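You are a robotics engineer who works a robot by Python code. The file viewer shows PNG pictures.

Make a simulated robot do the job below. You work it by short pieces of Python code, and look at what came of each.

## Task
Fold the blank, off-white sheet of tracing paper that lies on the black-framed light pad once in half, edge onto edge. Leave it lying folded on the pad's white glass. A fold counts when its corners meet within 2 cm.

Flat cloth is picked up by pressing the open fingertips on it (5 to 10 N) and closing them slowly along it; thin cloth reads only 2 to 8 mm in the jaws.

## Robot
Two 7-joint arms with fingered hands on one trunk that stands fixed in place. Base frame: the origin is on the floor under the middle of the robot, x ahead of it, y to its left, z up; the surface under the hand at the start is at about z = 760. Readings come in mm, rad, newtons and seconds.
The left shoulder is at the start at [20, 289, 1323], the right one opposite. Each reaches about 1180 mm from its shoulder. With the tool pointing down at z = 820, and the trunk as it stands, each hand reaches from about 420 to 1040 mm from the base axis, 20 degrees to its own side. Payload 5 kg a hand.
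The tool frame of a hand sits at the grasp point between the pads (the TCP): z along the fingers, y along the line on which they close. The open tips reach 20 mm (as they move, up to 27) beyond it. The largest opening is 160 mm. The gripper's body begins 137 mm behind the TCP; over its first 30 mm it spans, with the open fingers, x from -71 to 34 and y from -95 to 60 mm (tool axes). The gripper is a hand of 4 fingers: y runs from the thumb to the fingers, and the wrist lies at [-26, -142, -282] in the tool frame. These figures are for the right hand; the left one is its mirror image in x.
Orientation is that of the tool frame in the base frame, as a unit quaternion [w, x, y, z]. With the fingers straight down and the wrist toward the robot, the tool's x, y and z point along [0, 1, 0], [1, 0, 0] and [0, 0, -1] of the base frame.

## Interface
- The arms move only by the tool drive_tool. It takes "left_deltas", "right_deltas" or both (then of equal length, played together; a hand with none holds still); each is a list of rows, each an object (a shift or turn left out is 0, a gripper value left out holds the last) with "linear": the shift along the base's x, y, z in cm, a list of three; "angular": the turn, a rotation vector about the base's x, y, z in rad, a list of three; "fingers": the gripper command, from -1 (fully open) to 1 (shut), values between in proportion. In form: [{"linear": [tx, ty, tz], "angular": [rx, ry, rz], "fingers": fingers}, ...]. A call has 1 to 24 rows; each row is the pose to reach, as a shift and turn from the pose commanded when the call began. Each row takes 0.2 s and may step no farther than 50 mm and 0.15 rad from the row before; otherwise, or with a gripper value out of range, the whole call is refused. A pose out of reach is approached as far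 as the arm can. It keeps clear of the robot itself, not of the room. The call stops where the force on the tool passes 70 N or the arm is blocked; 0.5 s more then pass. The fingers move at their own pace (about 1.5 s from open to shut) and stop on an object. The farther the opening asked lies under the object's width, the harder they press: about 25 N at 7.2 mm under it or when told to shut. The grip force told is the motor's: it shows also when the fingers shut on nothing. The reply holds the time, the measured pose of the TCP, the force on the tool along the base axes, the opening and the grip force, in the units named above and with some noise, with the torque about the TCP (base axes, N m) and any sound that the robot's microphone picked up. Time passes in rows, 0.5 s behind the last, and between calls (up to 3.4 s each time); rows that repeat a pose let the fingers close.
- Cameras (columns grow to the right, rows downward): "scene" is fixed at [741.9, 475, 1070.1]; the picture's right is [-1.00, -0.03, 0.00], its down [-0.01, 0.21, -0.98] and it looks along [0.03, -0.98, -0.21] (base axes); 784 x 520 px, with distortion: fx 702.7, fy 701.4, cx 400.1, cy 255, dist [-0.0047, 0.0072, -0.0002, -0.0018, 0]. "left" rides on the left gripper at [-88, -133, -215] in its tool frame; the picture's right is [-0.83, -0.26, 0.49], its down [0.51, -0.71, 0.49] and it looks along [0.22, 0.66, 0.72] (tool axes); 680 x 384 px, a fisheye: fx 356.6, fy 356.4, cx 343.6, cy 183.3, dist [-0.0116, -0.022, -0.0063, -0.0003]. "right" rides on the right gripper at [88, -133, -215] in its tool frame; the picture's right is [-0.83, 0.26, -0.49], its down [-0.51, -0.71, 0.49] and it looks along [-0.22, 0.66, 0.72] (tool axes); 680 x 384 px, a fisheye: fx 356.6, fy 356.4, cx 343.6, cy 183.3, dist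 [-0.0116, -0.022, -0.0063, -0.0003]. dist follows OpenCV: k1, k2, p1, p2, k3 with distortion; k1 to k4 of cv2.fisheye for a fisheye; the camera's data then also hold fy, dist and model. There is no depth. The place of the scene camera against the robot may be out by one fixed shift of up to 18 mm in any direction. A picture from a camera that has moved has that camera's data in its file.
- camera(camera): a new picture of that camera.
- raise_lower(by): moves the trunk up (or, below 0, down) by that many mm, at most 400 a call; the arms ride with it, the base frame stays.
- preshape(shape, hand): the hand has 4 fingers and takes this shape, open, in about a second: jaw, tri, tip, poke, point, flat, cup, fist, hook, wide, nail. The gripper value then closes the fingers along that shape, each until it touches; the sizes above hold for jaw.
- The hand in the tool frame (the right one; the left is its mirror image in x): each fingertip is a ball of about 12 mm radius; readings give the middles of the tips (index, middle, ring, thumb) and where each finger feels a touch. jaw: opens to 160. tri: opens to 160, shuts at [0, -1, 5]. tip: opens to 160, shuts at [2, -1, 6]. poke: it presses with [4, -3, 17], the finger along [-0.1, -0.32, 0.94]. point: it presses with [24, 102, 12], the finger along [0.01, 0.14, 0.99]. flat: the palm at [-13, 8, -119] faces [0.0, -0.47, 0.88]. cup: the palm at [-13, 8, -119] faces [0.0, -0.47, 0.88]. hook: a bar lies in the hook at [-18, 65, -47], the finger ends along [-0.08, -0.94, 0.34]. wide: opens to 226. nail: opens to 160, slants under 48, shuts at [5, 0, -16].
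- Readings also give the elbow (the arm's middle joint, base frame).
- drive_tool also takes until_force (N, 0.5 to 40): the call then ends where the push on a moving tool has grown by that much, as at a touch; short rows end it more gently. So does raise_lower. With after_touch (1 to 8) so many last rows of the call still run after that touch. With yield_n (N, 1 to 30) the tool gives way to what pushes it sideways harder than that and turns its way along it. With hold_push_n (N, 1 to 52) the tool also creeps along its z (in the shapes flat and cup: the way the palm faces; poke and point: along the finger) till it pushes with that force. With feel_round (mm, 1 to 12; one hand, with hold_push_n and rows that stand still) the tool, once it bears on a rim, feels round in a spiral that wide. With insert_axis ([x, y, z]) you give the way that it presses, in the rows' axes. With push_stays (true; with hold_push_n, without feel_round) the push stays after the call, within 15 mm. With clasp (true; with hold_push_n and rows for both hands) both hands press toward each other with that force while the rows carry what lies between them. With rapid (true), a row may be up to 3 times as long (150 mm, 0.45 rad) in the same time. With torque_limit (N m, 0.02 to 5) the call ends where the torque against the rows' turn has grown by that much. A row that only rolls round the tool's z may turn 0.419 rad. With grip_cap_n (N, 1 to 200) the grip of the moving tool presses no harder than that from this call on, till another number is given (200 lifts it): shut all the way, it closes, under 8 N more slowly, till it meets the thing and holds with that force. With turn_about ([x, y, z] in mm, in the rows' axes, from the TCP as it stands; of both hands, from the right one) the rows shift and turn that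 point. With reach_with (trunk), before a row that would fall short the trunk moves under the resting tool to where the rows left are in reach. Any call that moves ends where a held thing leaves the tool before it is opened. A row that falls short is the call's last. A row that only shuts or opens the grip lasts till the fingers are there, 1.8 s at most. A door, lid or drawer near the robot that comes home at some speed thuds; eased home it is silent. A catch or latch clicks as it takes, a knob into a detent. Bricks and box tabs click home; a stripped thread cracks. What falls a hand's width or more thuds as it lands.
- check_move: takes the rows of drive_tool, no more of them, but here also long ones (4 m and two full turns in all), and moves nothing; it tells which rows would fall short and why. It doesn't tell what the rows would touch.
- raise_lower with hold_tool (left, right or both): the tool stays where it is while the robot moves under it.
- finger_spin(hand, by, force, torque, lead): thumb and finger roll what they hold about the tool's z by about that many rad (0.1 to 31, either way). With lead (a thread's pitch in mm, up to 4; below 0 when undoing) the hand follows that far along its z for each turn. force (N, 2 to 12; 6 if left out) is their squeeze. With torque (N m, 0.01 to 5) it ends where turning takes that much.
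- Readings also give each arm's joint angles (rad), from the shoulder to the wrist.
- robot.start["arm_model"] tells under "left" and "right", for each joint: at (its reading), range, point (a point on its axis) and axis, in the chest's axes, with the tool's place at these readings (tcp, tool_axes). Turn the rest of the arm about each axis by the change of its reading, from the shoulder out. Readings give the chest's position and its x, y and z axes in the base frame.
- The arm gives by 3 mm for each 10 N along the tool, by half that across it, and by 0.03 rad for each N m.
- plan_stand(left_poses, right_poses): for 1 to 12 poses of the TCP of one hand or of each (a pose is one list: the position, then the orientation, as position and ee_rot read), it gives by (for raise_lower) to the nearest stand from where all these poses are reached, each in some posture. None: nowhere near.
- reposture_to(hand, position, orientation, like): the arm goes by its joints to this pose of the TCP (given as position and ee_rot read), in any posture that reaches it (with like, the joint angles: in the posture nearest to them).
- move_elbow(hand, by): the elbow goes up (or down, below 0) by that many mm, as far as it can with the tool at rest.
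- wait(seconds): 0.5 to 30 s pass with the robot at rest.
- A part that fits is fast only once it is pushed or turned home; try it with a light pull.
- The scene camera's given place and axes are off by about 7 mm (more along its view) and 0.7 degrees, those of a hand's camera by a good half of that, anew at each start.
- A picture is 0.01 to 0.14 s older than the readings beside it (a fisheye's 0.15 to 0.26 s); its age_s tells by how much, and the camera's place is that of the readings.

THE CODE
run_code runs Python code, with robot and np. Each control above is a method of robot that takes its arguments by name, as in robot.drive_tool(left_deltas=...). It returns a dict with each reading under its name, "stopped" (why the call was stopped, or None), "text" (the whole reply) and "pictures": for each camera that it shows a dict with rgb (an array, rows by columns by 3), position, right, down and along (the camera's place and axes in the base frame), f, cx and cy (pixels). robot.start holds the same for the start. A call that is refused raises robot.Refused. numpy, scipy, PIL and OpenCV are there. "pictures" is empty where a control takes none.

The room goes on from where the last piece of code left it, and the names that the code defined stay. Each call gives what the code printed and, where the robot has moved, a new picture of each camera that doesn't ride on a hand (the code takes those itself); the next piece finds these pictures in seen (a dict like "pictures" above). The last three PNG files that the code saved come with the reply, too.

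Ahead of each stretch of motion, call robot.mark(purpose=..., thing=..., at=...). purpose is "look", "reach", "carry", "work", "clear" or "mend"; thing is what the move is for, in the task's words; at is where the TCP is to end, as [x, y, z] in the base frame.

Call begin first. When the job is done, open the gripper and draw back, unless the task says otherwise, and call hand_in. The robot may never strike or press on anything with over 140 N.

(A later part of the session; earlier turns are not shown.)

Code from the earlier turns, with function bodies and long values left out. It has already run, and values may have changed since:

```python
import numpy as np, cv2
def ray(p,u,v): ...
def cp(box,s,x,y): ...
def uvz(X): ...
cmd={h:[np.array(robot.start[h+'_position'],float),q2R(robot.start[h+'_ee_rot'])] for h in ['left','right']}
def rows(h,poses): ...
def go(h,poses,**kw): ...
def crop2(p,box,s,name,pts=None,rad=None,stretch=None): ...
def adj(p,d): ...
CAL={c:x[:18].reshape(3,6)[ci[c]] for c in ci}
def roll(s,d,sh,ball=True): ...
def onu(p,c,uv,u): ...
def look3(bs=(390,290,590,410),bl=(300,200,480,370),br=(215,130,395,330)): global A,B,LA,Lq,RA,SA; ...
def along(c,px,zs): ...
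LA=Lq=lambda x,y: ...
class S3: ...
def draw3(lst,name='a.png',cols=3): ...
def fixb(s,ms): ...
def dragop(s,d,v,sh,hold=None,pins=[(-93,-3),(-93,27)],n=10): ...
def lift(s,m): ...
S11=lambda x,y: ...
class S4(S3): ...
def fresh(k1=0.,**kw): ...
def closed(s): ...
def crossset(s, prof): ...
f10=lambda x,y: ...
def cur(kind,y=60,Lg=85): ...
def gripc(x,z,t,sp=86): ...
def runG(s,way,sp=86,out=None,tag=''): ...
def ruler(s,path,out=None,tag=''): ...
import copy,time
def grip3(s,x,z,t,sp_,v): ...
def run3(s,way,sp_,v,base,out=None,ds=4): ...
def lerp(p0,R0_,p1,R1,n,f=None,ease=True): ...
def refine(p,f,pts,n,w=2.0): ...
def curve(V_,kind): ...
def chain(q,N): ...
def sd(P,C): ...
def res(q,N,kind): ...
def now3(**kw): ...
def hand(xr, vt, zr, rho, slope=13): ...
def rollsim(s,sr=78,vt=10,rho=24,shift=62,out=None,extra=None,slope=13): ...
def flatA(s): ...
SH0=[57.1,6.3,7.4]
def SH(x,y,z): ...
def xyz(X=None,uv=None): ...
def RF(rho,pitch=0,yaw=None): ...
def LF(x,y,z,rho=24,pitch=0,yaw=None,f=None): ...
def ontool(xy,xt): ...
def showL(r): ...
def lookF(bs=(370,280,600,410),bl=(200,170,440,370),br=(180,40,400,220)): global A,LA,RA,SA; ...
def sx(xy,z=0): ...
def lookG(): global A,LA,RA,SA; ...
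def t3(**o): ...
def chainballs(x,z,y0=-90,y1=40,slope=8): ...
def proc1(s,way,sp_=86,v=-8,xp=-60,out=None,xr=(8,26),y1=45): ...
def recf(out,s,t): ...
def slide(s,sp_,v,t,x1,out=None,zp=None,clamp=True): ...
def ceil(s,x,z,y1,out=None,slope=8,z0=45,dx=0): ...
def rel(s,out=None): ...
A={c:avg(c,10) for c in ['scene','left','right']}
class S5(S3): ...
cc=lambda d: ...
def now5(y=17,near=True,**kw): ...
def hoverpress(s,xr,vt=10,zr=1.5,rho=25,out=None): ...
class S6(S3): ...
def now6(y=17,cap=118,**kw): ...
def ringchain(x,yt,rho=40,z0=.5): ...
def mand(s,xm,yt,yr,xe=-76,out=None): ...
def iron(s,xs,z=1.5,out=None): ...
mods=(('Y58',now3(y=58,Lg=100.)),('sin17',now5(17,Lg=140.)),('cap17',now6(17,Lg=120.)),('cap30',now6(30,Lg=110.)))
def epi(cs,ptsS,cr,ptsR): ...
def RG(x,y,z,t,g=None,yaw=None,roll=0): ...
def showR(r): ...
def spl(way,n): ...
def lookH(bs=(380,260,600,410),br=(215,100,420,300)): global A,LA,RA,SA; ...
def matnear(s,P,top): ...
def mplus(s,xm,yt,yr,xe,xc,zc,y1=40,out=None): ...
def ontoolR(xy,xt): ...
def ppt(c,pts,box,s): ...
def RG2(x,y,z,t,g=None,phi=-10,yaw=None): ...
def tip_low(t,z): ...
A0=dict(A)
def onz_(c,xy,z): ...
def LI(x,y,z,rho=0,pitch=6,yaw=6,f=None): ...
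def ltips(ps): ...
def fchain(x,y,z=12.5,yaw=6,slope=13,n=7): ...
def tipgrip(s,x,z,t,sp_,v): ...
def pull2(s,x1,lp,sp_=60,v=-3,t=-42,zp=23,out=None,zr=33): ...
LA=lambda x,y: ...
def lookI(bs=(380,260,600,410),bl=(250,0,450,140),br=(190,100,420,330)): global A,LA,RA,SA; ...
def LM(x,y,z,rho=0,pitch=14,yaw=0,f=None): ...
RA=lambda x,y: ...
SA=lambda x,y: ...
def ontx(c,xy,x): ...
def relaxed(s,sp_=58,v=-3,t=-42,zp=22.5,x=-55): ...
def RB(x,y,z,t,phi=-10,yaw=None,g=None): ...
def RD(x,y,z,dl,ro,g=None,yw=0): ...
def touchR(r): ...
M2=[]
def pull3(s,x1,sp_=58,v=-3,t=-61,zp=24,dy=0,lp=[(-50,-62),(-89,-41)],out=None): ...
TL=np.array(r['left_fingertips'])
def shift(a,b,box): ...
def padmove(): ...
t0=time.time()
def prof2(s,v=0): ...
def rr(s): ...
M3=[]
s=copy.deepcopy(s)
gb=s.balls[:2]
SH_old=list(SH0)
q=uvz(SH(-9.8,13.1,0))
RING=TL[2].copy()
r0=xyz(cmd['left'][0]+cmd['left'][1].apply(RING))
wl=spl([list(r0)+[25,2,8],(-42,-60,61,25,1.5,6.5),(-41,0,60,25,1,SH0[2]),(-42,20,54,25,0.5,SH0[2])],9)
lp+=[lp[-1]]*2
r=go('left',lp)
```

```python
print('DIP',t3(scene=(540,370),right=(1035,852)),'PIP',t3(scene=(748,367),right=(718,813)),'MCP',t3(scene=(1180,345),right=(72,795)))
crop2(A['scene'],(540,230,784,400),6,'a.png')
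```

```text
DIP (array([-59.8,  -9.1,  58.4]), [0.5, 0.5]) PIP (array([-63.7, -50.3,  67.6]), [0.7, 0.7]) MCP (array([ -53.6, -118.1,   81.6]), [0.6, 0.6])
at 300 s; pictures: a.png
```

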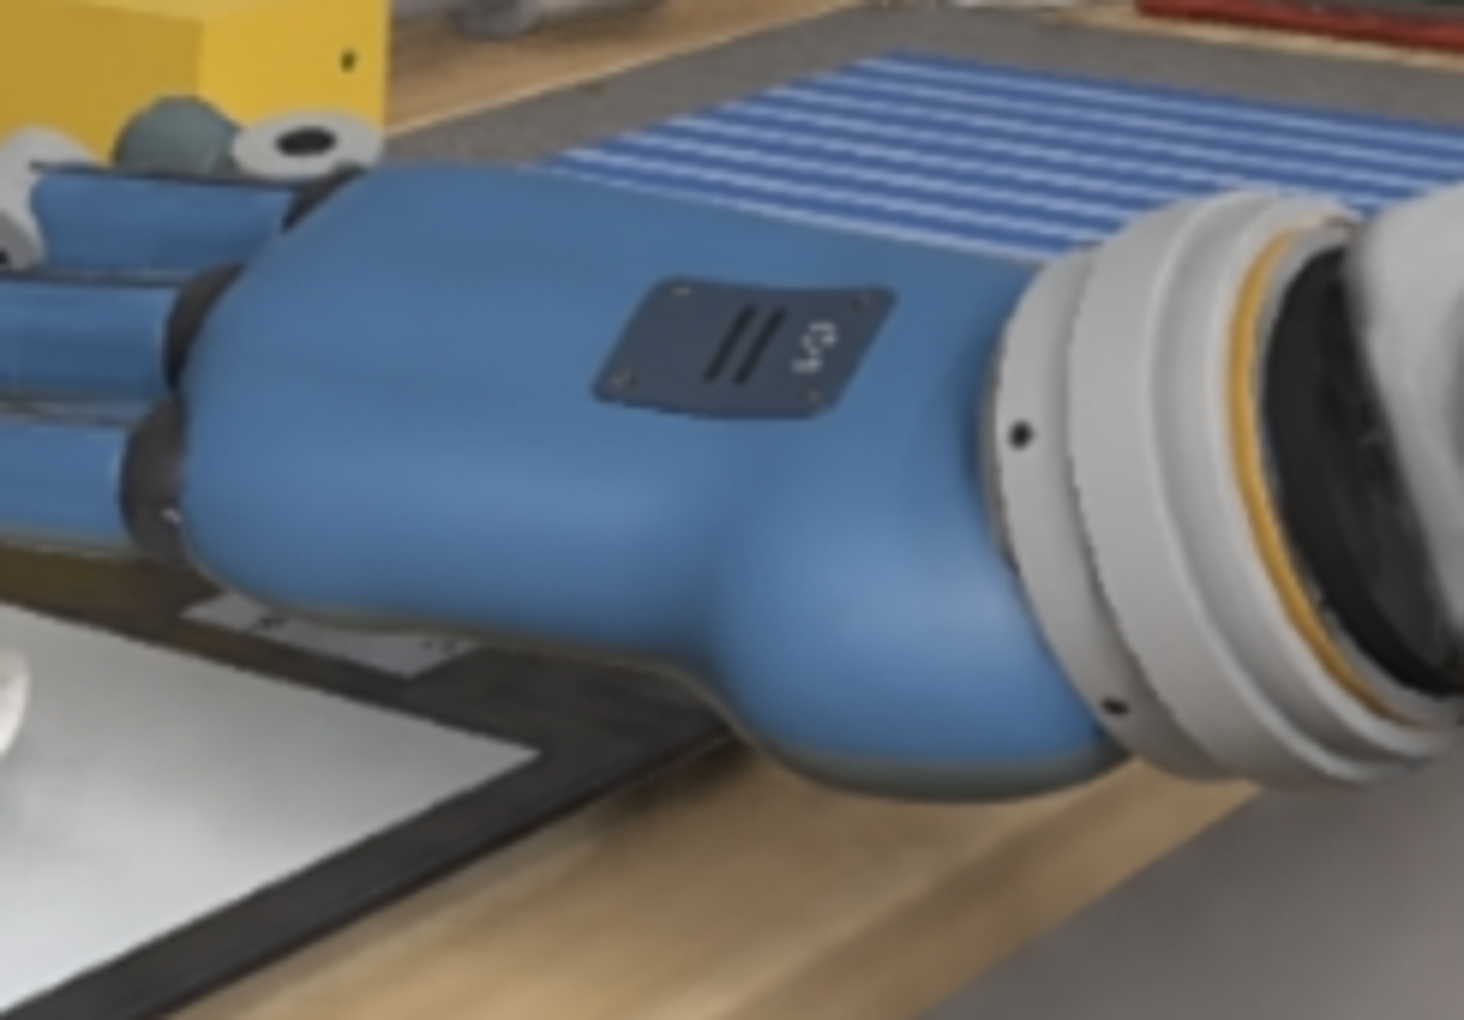

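```python
def ringreal(x,y,zu,pitch=-1.5):
    P_=np.array([(0,0,0),(-5,-26.5,10.5),(-7.5,-67.5,20.5),(-9,-135,29.5)],float); P_[:,2]-=P_[:,1]*np.tan(np.radians(pitch-.5))
    d=np.r_[0,np.cumsum(np.linalg.norm(np.diff(P_,axis=0),axis=1))]; q=np.arange(0,130,9.)
    return [tuple(np.array([np.interp(a,d,P_[:,k]) for k in range(3)])+[x,y,zu+12]) for a in q]
def pressR(s,x,y,zu,z0=42,dx=-6,out=None):
    gb=s.balls[:2]
    for zz in np.linspace(z0,zu,10): s.balls=gb+ringreal(x+dx*max(0,(zz-22)/20),y,zz); s.step(25)
    recf(out,s,'pressed'); pr_=[prof2(s,v)[3:6] for v in (-70,0,70)]
    for zz in np.linspace(zu,z0,5): s.balls=gb+ringreal(x,y,zz); s.step(25)
    s.balls=gb; s.step(40); return pr_
t0=time.time()
for nm,m in M3:
    print(nm)
    for x,zu in ((-36,10),(-36,6),(-36,3),(-30,6)):
        s=copy.deepcopy(m); pr_=pressR(s,x,3,zu); held=[s.at((0,v))[[0,2]].round(0).tolist() for v in (-70,0,70)]; c1=rel(copy.deepcopy(s)); r1=s.rests(-1)[::4]
        pressR(s,x,45,zu,z0=32); pressR(s,x,-42,zu,z0=32); s2=copy.deepcopy(s); c2=rel(s2)
        print('  ',x,zu,'A',[q[1] for q in pr_],'held',held[1],r1,c1,'| 3x',s.rests(-1)[::4],c2,'h%.0f'%s2.X[:,2].max())
print(time.time()-t0)
for q in [(240,595),(450,630),(700,690),(980,800)]:
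    o,d=ray(adj(A['scene'],CAL['scene']),*cp((540,230,784,400),6,*q)); oo=xyz(o).astype(float); dd=(xyz(o+d*1000)-oo)/1000
    print(q,[(oo+dd*(xx-oo[0])/dd[0]).round(0).tolist() for xx in (-45,-65)])
```

```text
cap22
   -36 10 A [[-24, 21], [-25, 16], [-23, 19]] held [-25.0, 28.0] [56, 86, 75] [[-14.0, -2.0, 1.0], [-17.0, -2.0, 1.0]] | 3x [89, 86, 80] [[-16.0, -1.0, 1.0], [-17.0, -1.0, 1.0]] h24
   -36 6 A [[-23, 20], [-27, 12], [-28, 17]] held [-25.0, 23.0] [71, 108, 93] [[-18.0, -3.0, 1.0], [-21.0, -3.0, 2.0]] | 3x [101, 108, 97] [[-20.0, -1.0, 4.0], [-21.0, -1.0, 5.0]] h22
   -36 3 A [[-28, 16], [-32, 6], [-33, 16]] held [-25.0, 18.0] [98, 120, 102] [[-26.0, -2.0, 4.0], [-27.0, -2.0, 5.0]] | 3x [113, 120, 110] [[-26.0, -2.0, 7.0], [-27.0, -1.0, 8.0]] h19
   -30 6 A [[-28, 16], [-32, 8], [-33, 16]] held [-25.0, 18.0] [97, 120, 103] [[-24.0, -2.0, 6.0], [-26.0, -2.0, 7.0]] | 3x [103, 120, 103] [[-24.0, -2.0, 7.0], [-25.0, -2.0, 8.0]] h20
cap30
   -36 10 A [[-24, 24], [-24, 16], [-22, 17]] held [-26.0, 37.0] [34, 74, 69] [[-10.0, -2.0, 3.0], [-12.0, -2.0, 1.0]] | 3x [81, 74, 73] [[-12.0, -0.0, 2.0], [-12.0, -0.0, 3.0]] h20
   -36 6 A [[-27, 24], [-26, 14], [-22, 16]] held [-26.0, 35.0] [40, 88, 81] [[-10.0, -2.0, 5.0], [-13.0, -3.0, 4.0]] | 3x [90, 88, 85] [[-13.0, -1.0, 6.0], [-13.0, -1.0, 6.0]] h19
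   -36 3 A [[-42, 23], [-30, 11], [-15, 13]] held [-25.0, 29.0] [52, 105, 101] [[-13.0, -4.0, 8.0], [-18.0, -4.0, 6.0]] | 3x [99, 105, 101] [[-15.0, -2.0, 8.0], [-17.0, -2.0, 9.0]] h19
   -30 6 A [[-27, 20], [-32, 9], [-33, 14]] held [-24.0, 23.0] [73, 118, 99] [[-16.0, -4.0, 6.0], [-21.0, -4.0, 5.0]] | 3x [89, 118, 99] [[-17.0, -3.0, 6.0], [-21.0, -3.0, 6.0]] h20
cap40
   -36 10 A [[-26, 26], [-24, 16], [-19, 17]] held [-26.0, 39.0] [11, 59, 56] [[-5.0, -1.0, 2.0], [-7.0, -1.0, 1.0]] | 3x [66, 59, 61] [[-8.0, 0.0, 1.0], [-7.0, 0.0, 2.0]] h18
   -36 6 A [[-32, 26], [-25, 15], [-15, 16]] held [-26.0, 39.0] [14, 66, 61] [[-6.0, -2.0, 1.0], [-8.0, -2.0, 1.0]] | 3x [76, 66, 70] [[-9.0, -0.0, 2.0], [-8.0, -0.0, 3.0]] h17
   -36 3 A [[-38, 24], [-27, 13], [-13, 16]] held [-26.0, 37.0] [30, 75, 72] [[-6.0, -2.0, 1.0], [-10.0, -3.0, 2.0]] | 3x [84, 75, 78] [[-10.0, -1.0, 4.0], [-10.0, -1.0, 5.0]] h17
   -30 6 A [[-25, 24], [-22, 12], [-17, 17]] held [-26.0, 39.0] [16, 63, 53] [[-6.0, -1.0, 1.0], [-7.0, -1.0, 2.0]] | 3x [74, 63, 66] [[-8.0, 0.0, 2.0], [-8.0, 0.0, 3.0]] h17
Y58
   -36 10 A [[-27, 27], [-24, 17], [-16, 17]] held [-28.0, 43.0] [10, 37, 30] [[16.0, -1.0, 58.0], [14.0, -1.0, 61.0]] | 3x [41, 37, 34] [[9.0, -1.0, 50.0], [9.0, -1.0, 54.0]] h54
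   -36 6 A [[-40, 25], [-26, 15], [-9, 17]] held [-27.0, 43.0] [10, 43, 38] [[10.0, -2.0, 50.0], [7.0, -2.0, 53.0]] | 3x [57, 43, 47] [[0.0, -0.0, 35.0], [0.0, -0.0, 40.0]] h40
   -36 3 A [[-41, 23], [-27, 14], [-10, 16]] held [-27.0, 42.0] [10, 52, 45] [[3.0, -2.0, 37.0], [-1.0, -3.0, 39.0]] | 3x [62, 52, 56] [[-4.0, -0.0, 25.0], [-4.0, -1.0, 28.0]] h28
   -30 6 A [[-32, 25], [-22, 13], [-10, 17]] held [-28.0, 43.0] [10, 36, 26] [[15.0, -1.0, 57.0], [14.0, -1.0, 61.0]] | 3x [52, 36, 44] [[4.0, -0.0, 43.0], [5.0, -0.0, 48.0]] h48
50.34717035293579
(240, 595) [[-45.0, -128.0, 60.0], [-65.0, -138.0, 68.0]]
(450, 630) [[-45.0, -166.0, 62.0], [-65.0, -175.0, 69.0]]
(700, 690) [[-45.0, -209.0, 61.0], [-65.0, -216.0, 68.0]]
(980, 800) [[-45.0, -253.0, 53.0], [-65.0, -259.0, 61.0]]
at 300 s; pictures: none, as the robot has not moved
```

```python
Ahold=dict(A)
wl=spl([(-42,20,54,25,.5),(-41,7,51,25,-.5),(-39,5,42,25,-1.5),(-35.5,5,33,25,-1.5),(-35,5,22.8,25,-1.5)],10)
lp=[LF(*q) for q in wl]; lp+=[lp[-1]]*3
robot.mark(purpose='work',thing='fold of the tracing paper',at=[float(v) for v in lp[-1][0]])
r=go('left',lp); showL(r); showR(r)
lookI(bs=(400,280,620,410),bl=(220,60,460,240),br=(150,170,440,384))
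```

```text
t 303.3 stopped None uvz [142.1 -91.2 721.1] F [0.6, 2.1, 0.6] T [-0.02, -0.06, 0.05] gap 153.6 grip 0.1
 tips tool [[-21.2, 152.3, -39.2], [18.2, 168.8, -31.2], [57.6, 155.1, -38.4], [-65.9, 90.6, -75.4]]
 tips uvz [[104.5, 18.4, 829.5], [66.7, 33.3, 813.9], [32.9, 14.7, 796.6], [151.0, -49.2, 849.1]]
  | left_mean force: [0.05, 0.11, 0.38]
  | right_mean force: [-1.23, 1.87, 7.0]
  | right_touch: [[9.9, 16.7, 15.4], [-16.5, 53.1, -40.8], -, -]
 L tips xyz (index,middle,ring,thumb) [[35.8, -0.8, 56.9], [-0.4, 17.7, 41.3], [-35.8, 2.5, 24.0], [75.5, -72.6, 76.5]] F [0.05, 0.11, 0.38]
 R pinch [-81.9   3.4  20.4] tips [[-84.8, 1.3, 12.1], [-162.3, 18.9, 71.4], [-168.0, 47.5, 85.5], [-74.8, 1.2, 32.4]] F uvz -0.5 -2.2 7.0
at 303 s; pictures: scene, a.png, b.png, c.png
```

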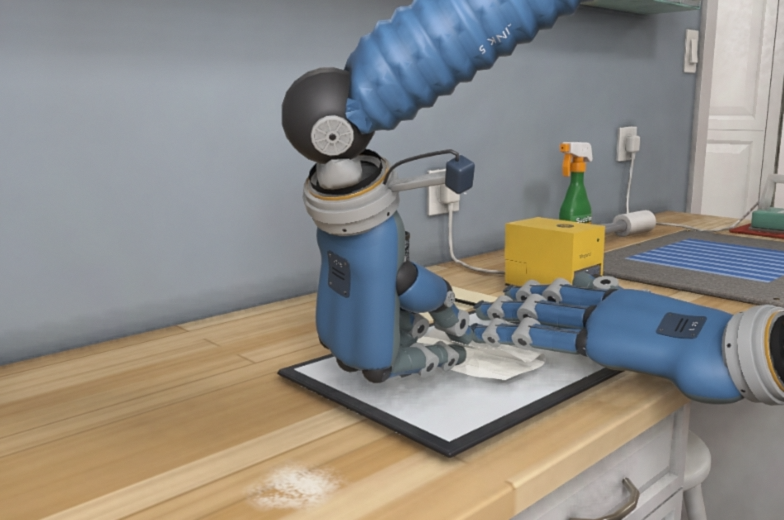

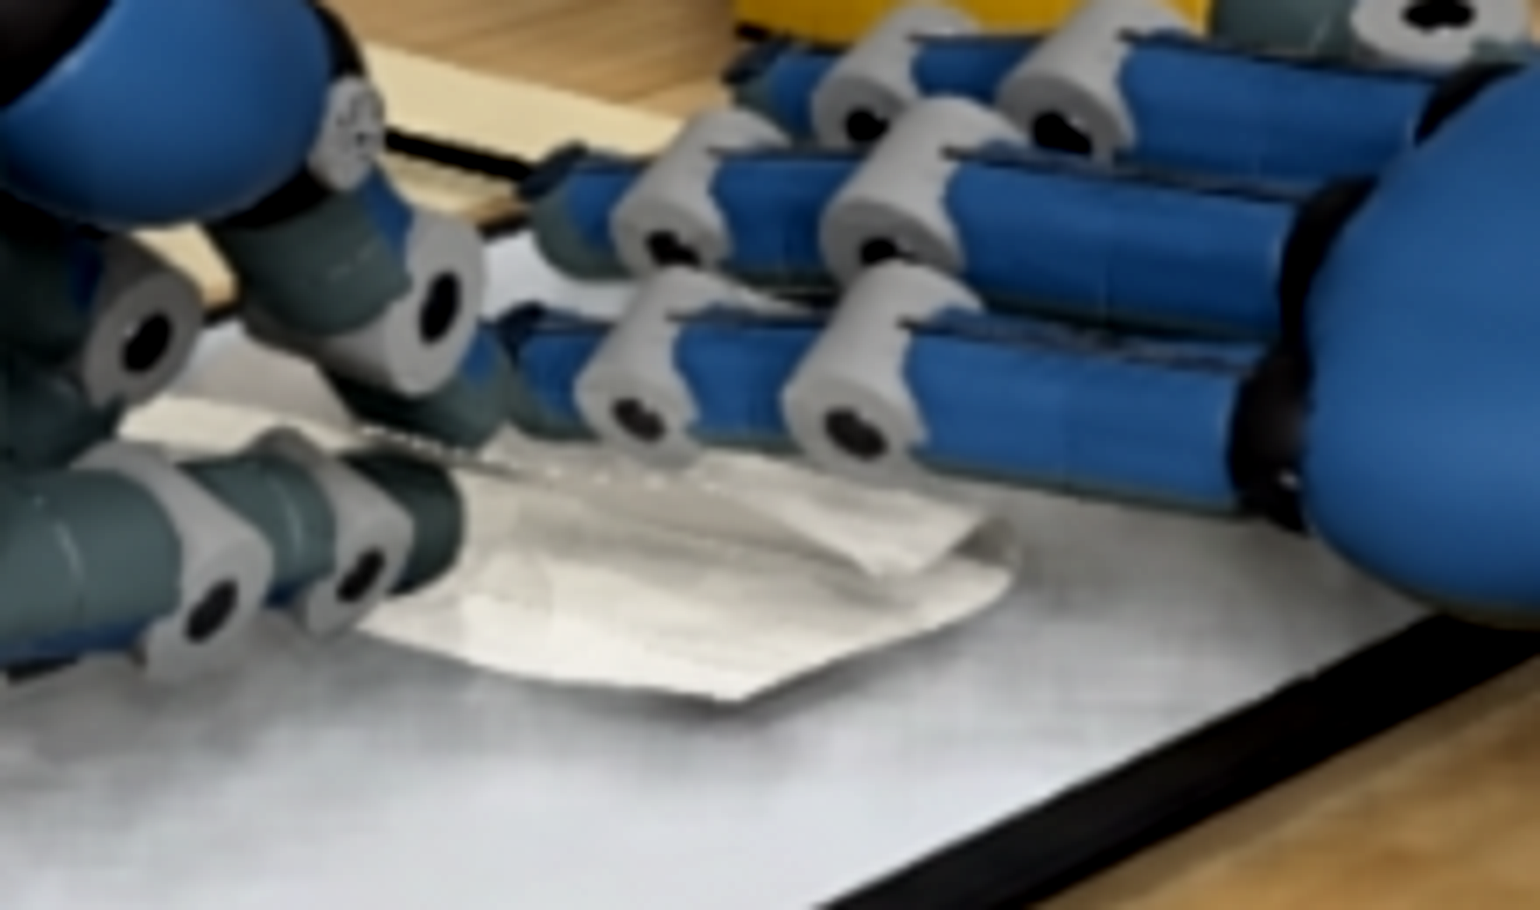

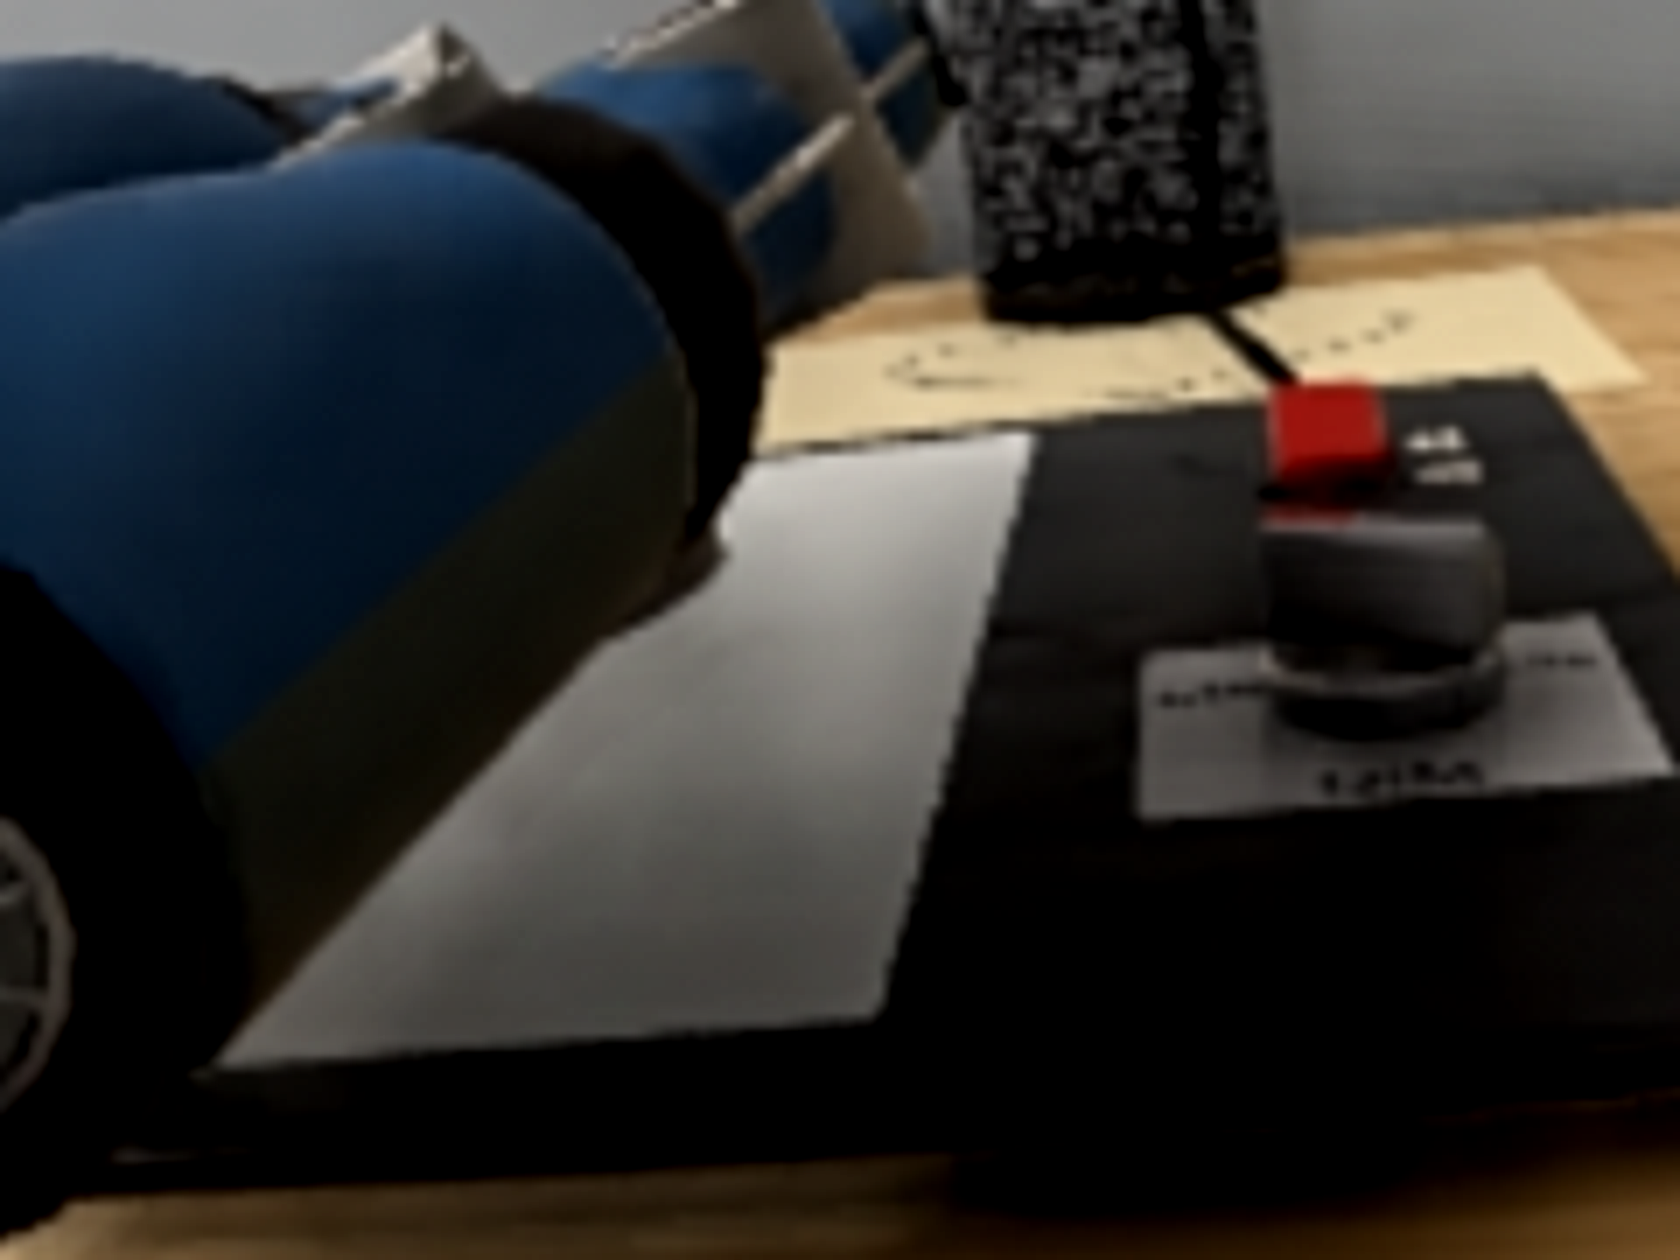

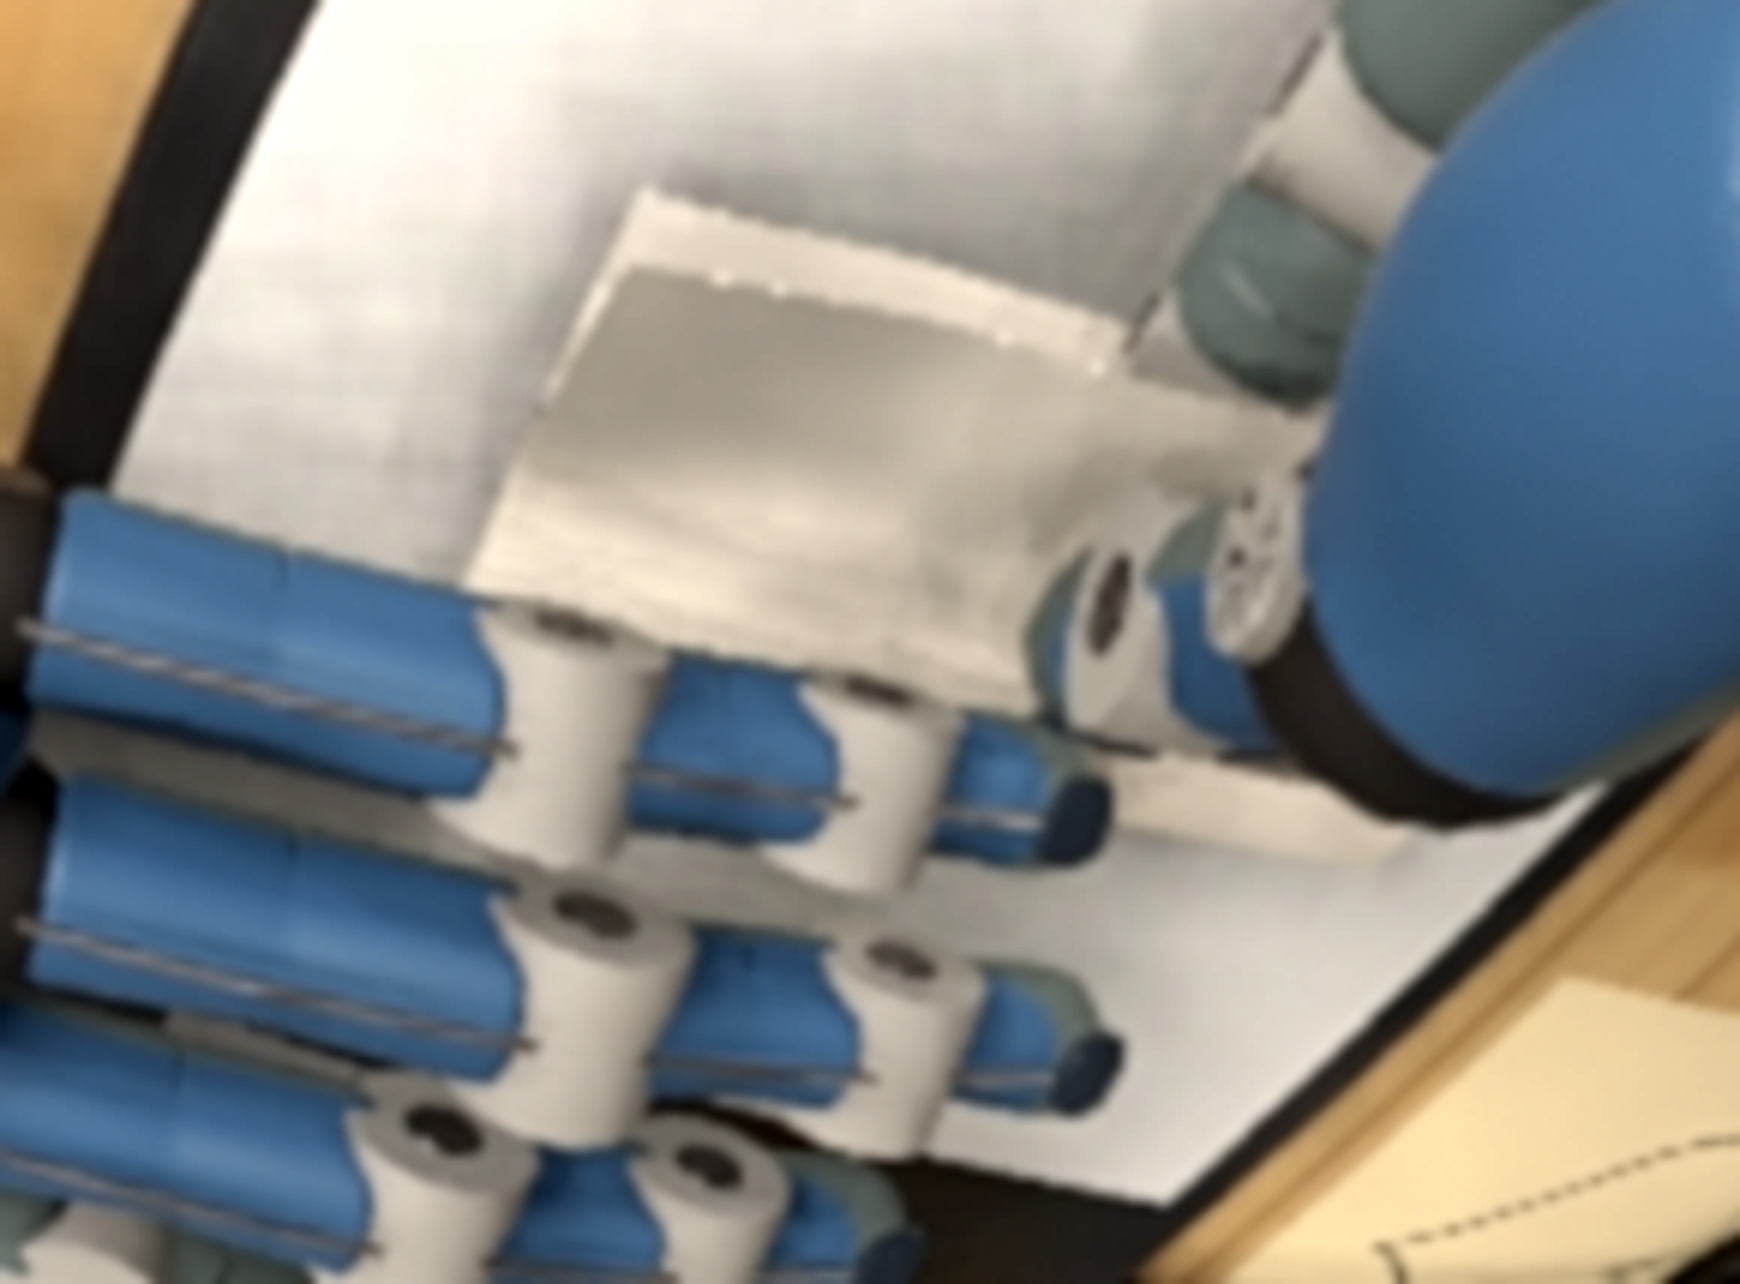

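```python
lookI(bs=(340,250,600,420),bl=(150,0,520,220),br=(150,60,450,340))
padmove()
```

```text
pad px: near corner [ 0.11 -0.02] left corner [0.09 0.03] switch [-0.56  6.73] ref [ 0.03 -0.03]
at 303 s; pictures: a.png, c.png
```

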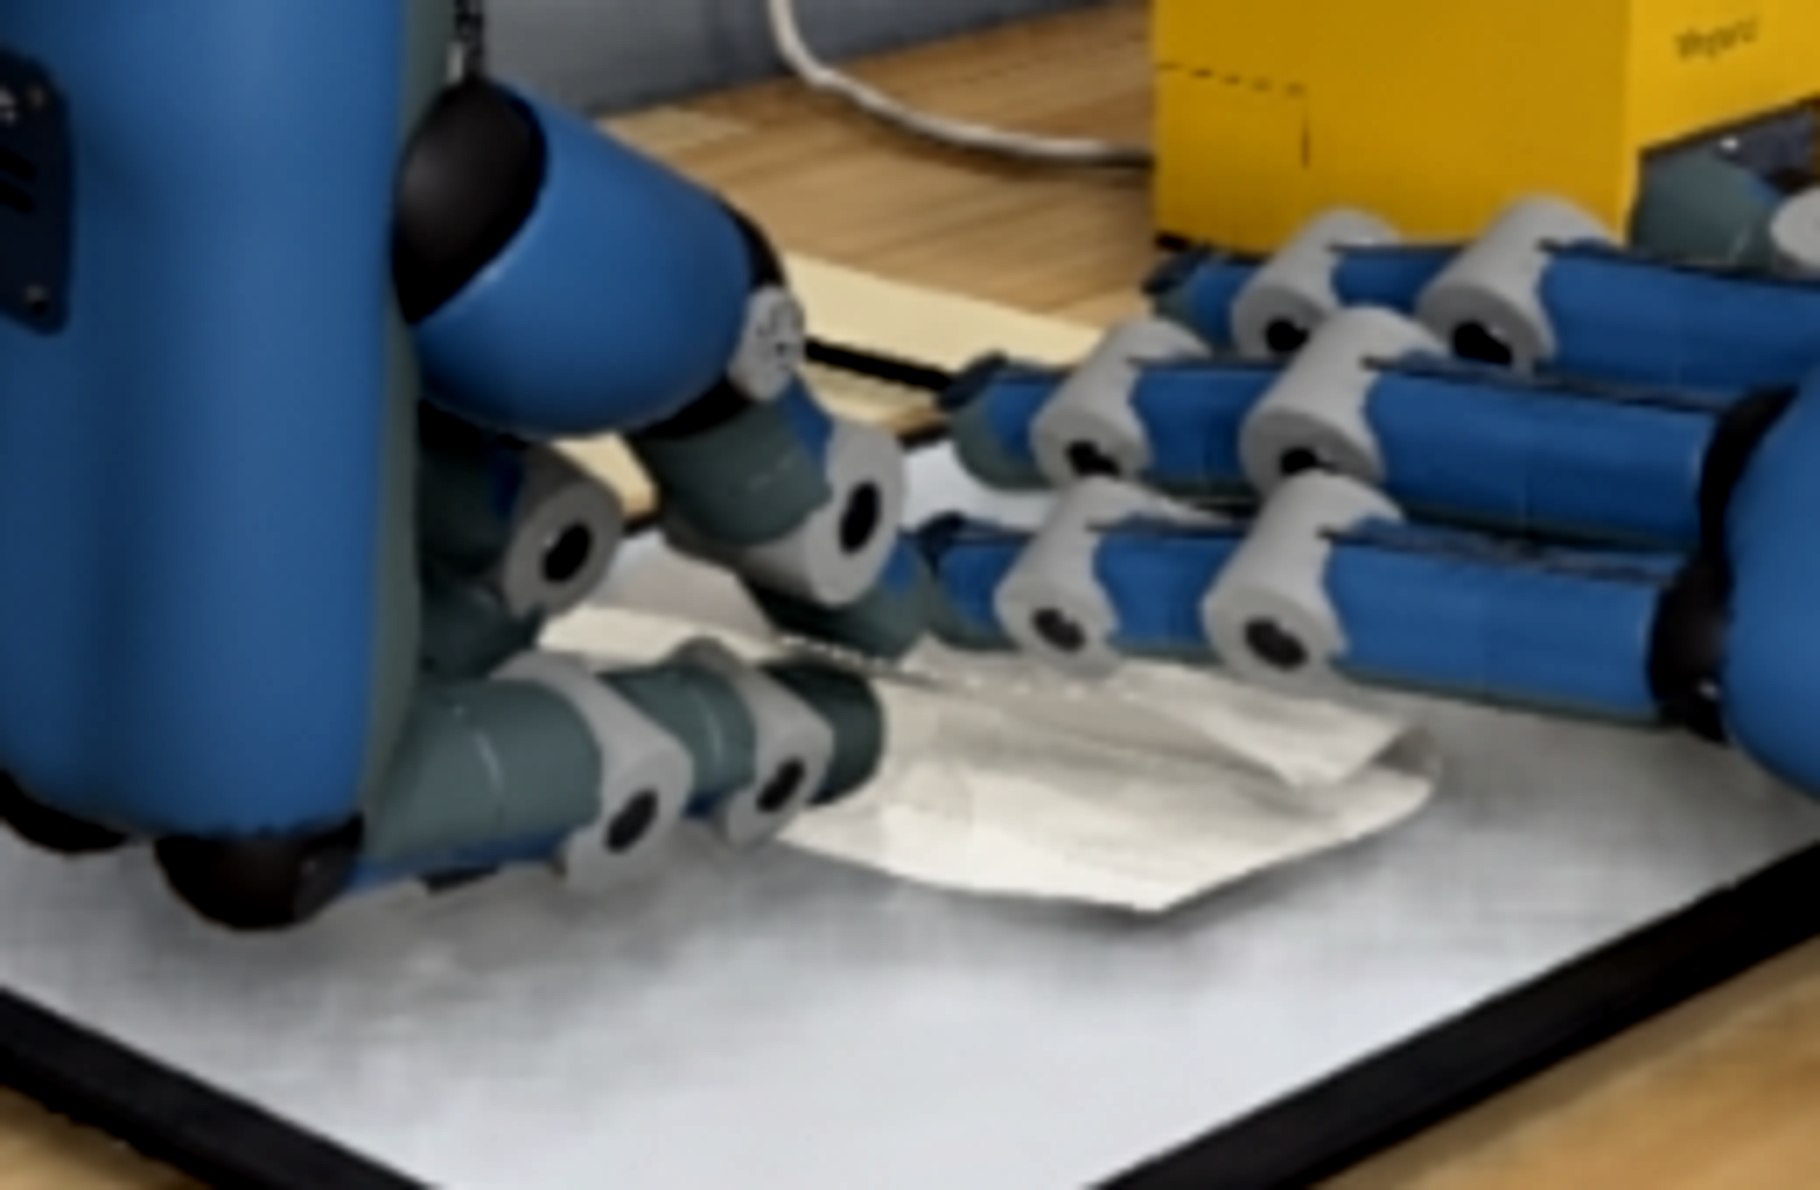

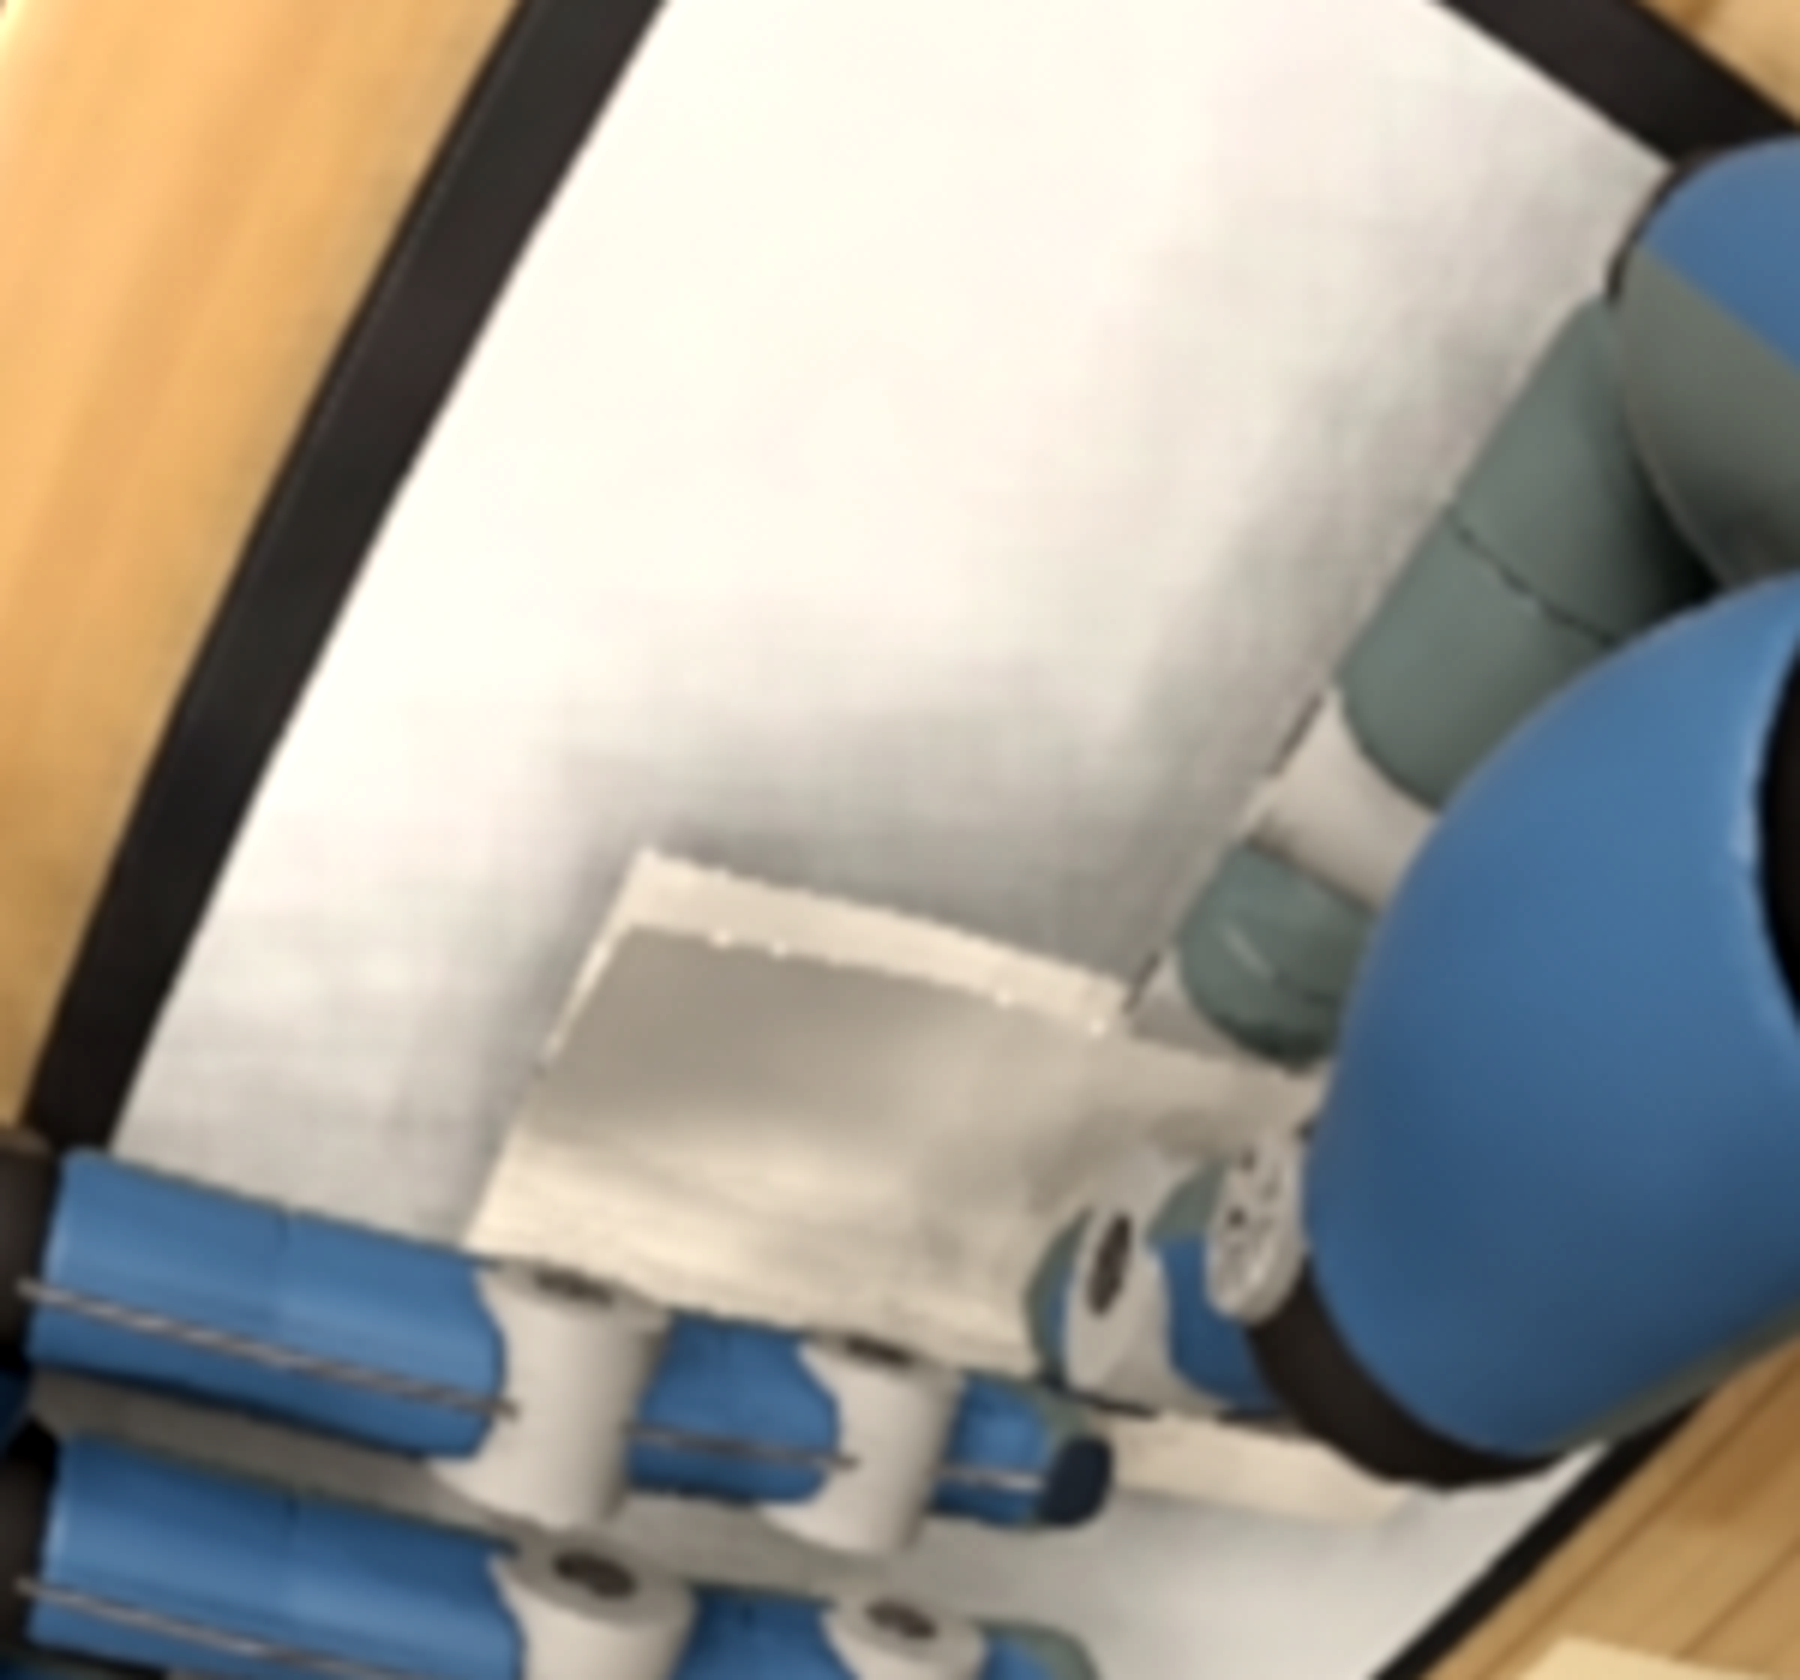

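```python
robot.mark(purpose='work',thing='crease of the tracing paper',at=[float(v) for v in LF(-35,46,22,25,-1.5)[0]])
way=[[-35,5,22.8],[-34,5,36],[-33,8,48],[-33,24,53],[-34,46,52]]
P=spl(way,10)
r=go('left',[LF(*p,25,-1.5) for p in P]); showL(r)
lookI(bs=(340,250,600,420),bl=(150,0,520,220),br=(150,60,450,340))
```

```text
t 305.7 stopped None uvz [139.3 -50.6 750.7] F [-0.3, -0.8, -0.4] T [0.01, -0.01, 0.0] gap 153.6 grip 0.0
 tips tool [[-21.2, 152.3, -39.2], [18.2, 168.8, -31.2], [56.8, 156.0, -39.2], [-65.9, 90.6, -75.4]]
 tips uvz [[101.7, 58.9, 859.2], [64.1, 74.1, 843.5], [30.5, 56.0, 827.4], [147.9, -8.9, 878.8]]
  | right_touch: [[9.1, 16.2, 14.0], [-16.8, 53.0, -41.1], -, -]
 L tips xyz (index,middle,ring,thumb) [[37.0, 39.8, 86.6], [1.0, 58.6, 70.9], [-34.2, 43.8, 54.8], [76.3, -32.2, 106.2]] F [-0.3, -0.8, -0.4]
at 306 s; pictures: scene, a.png, c.png
```

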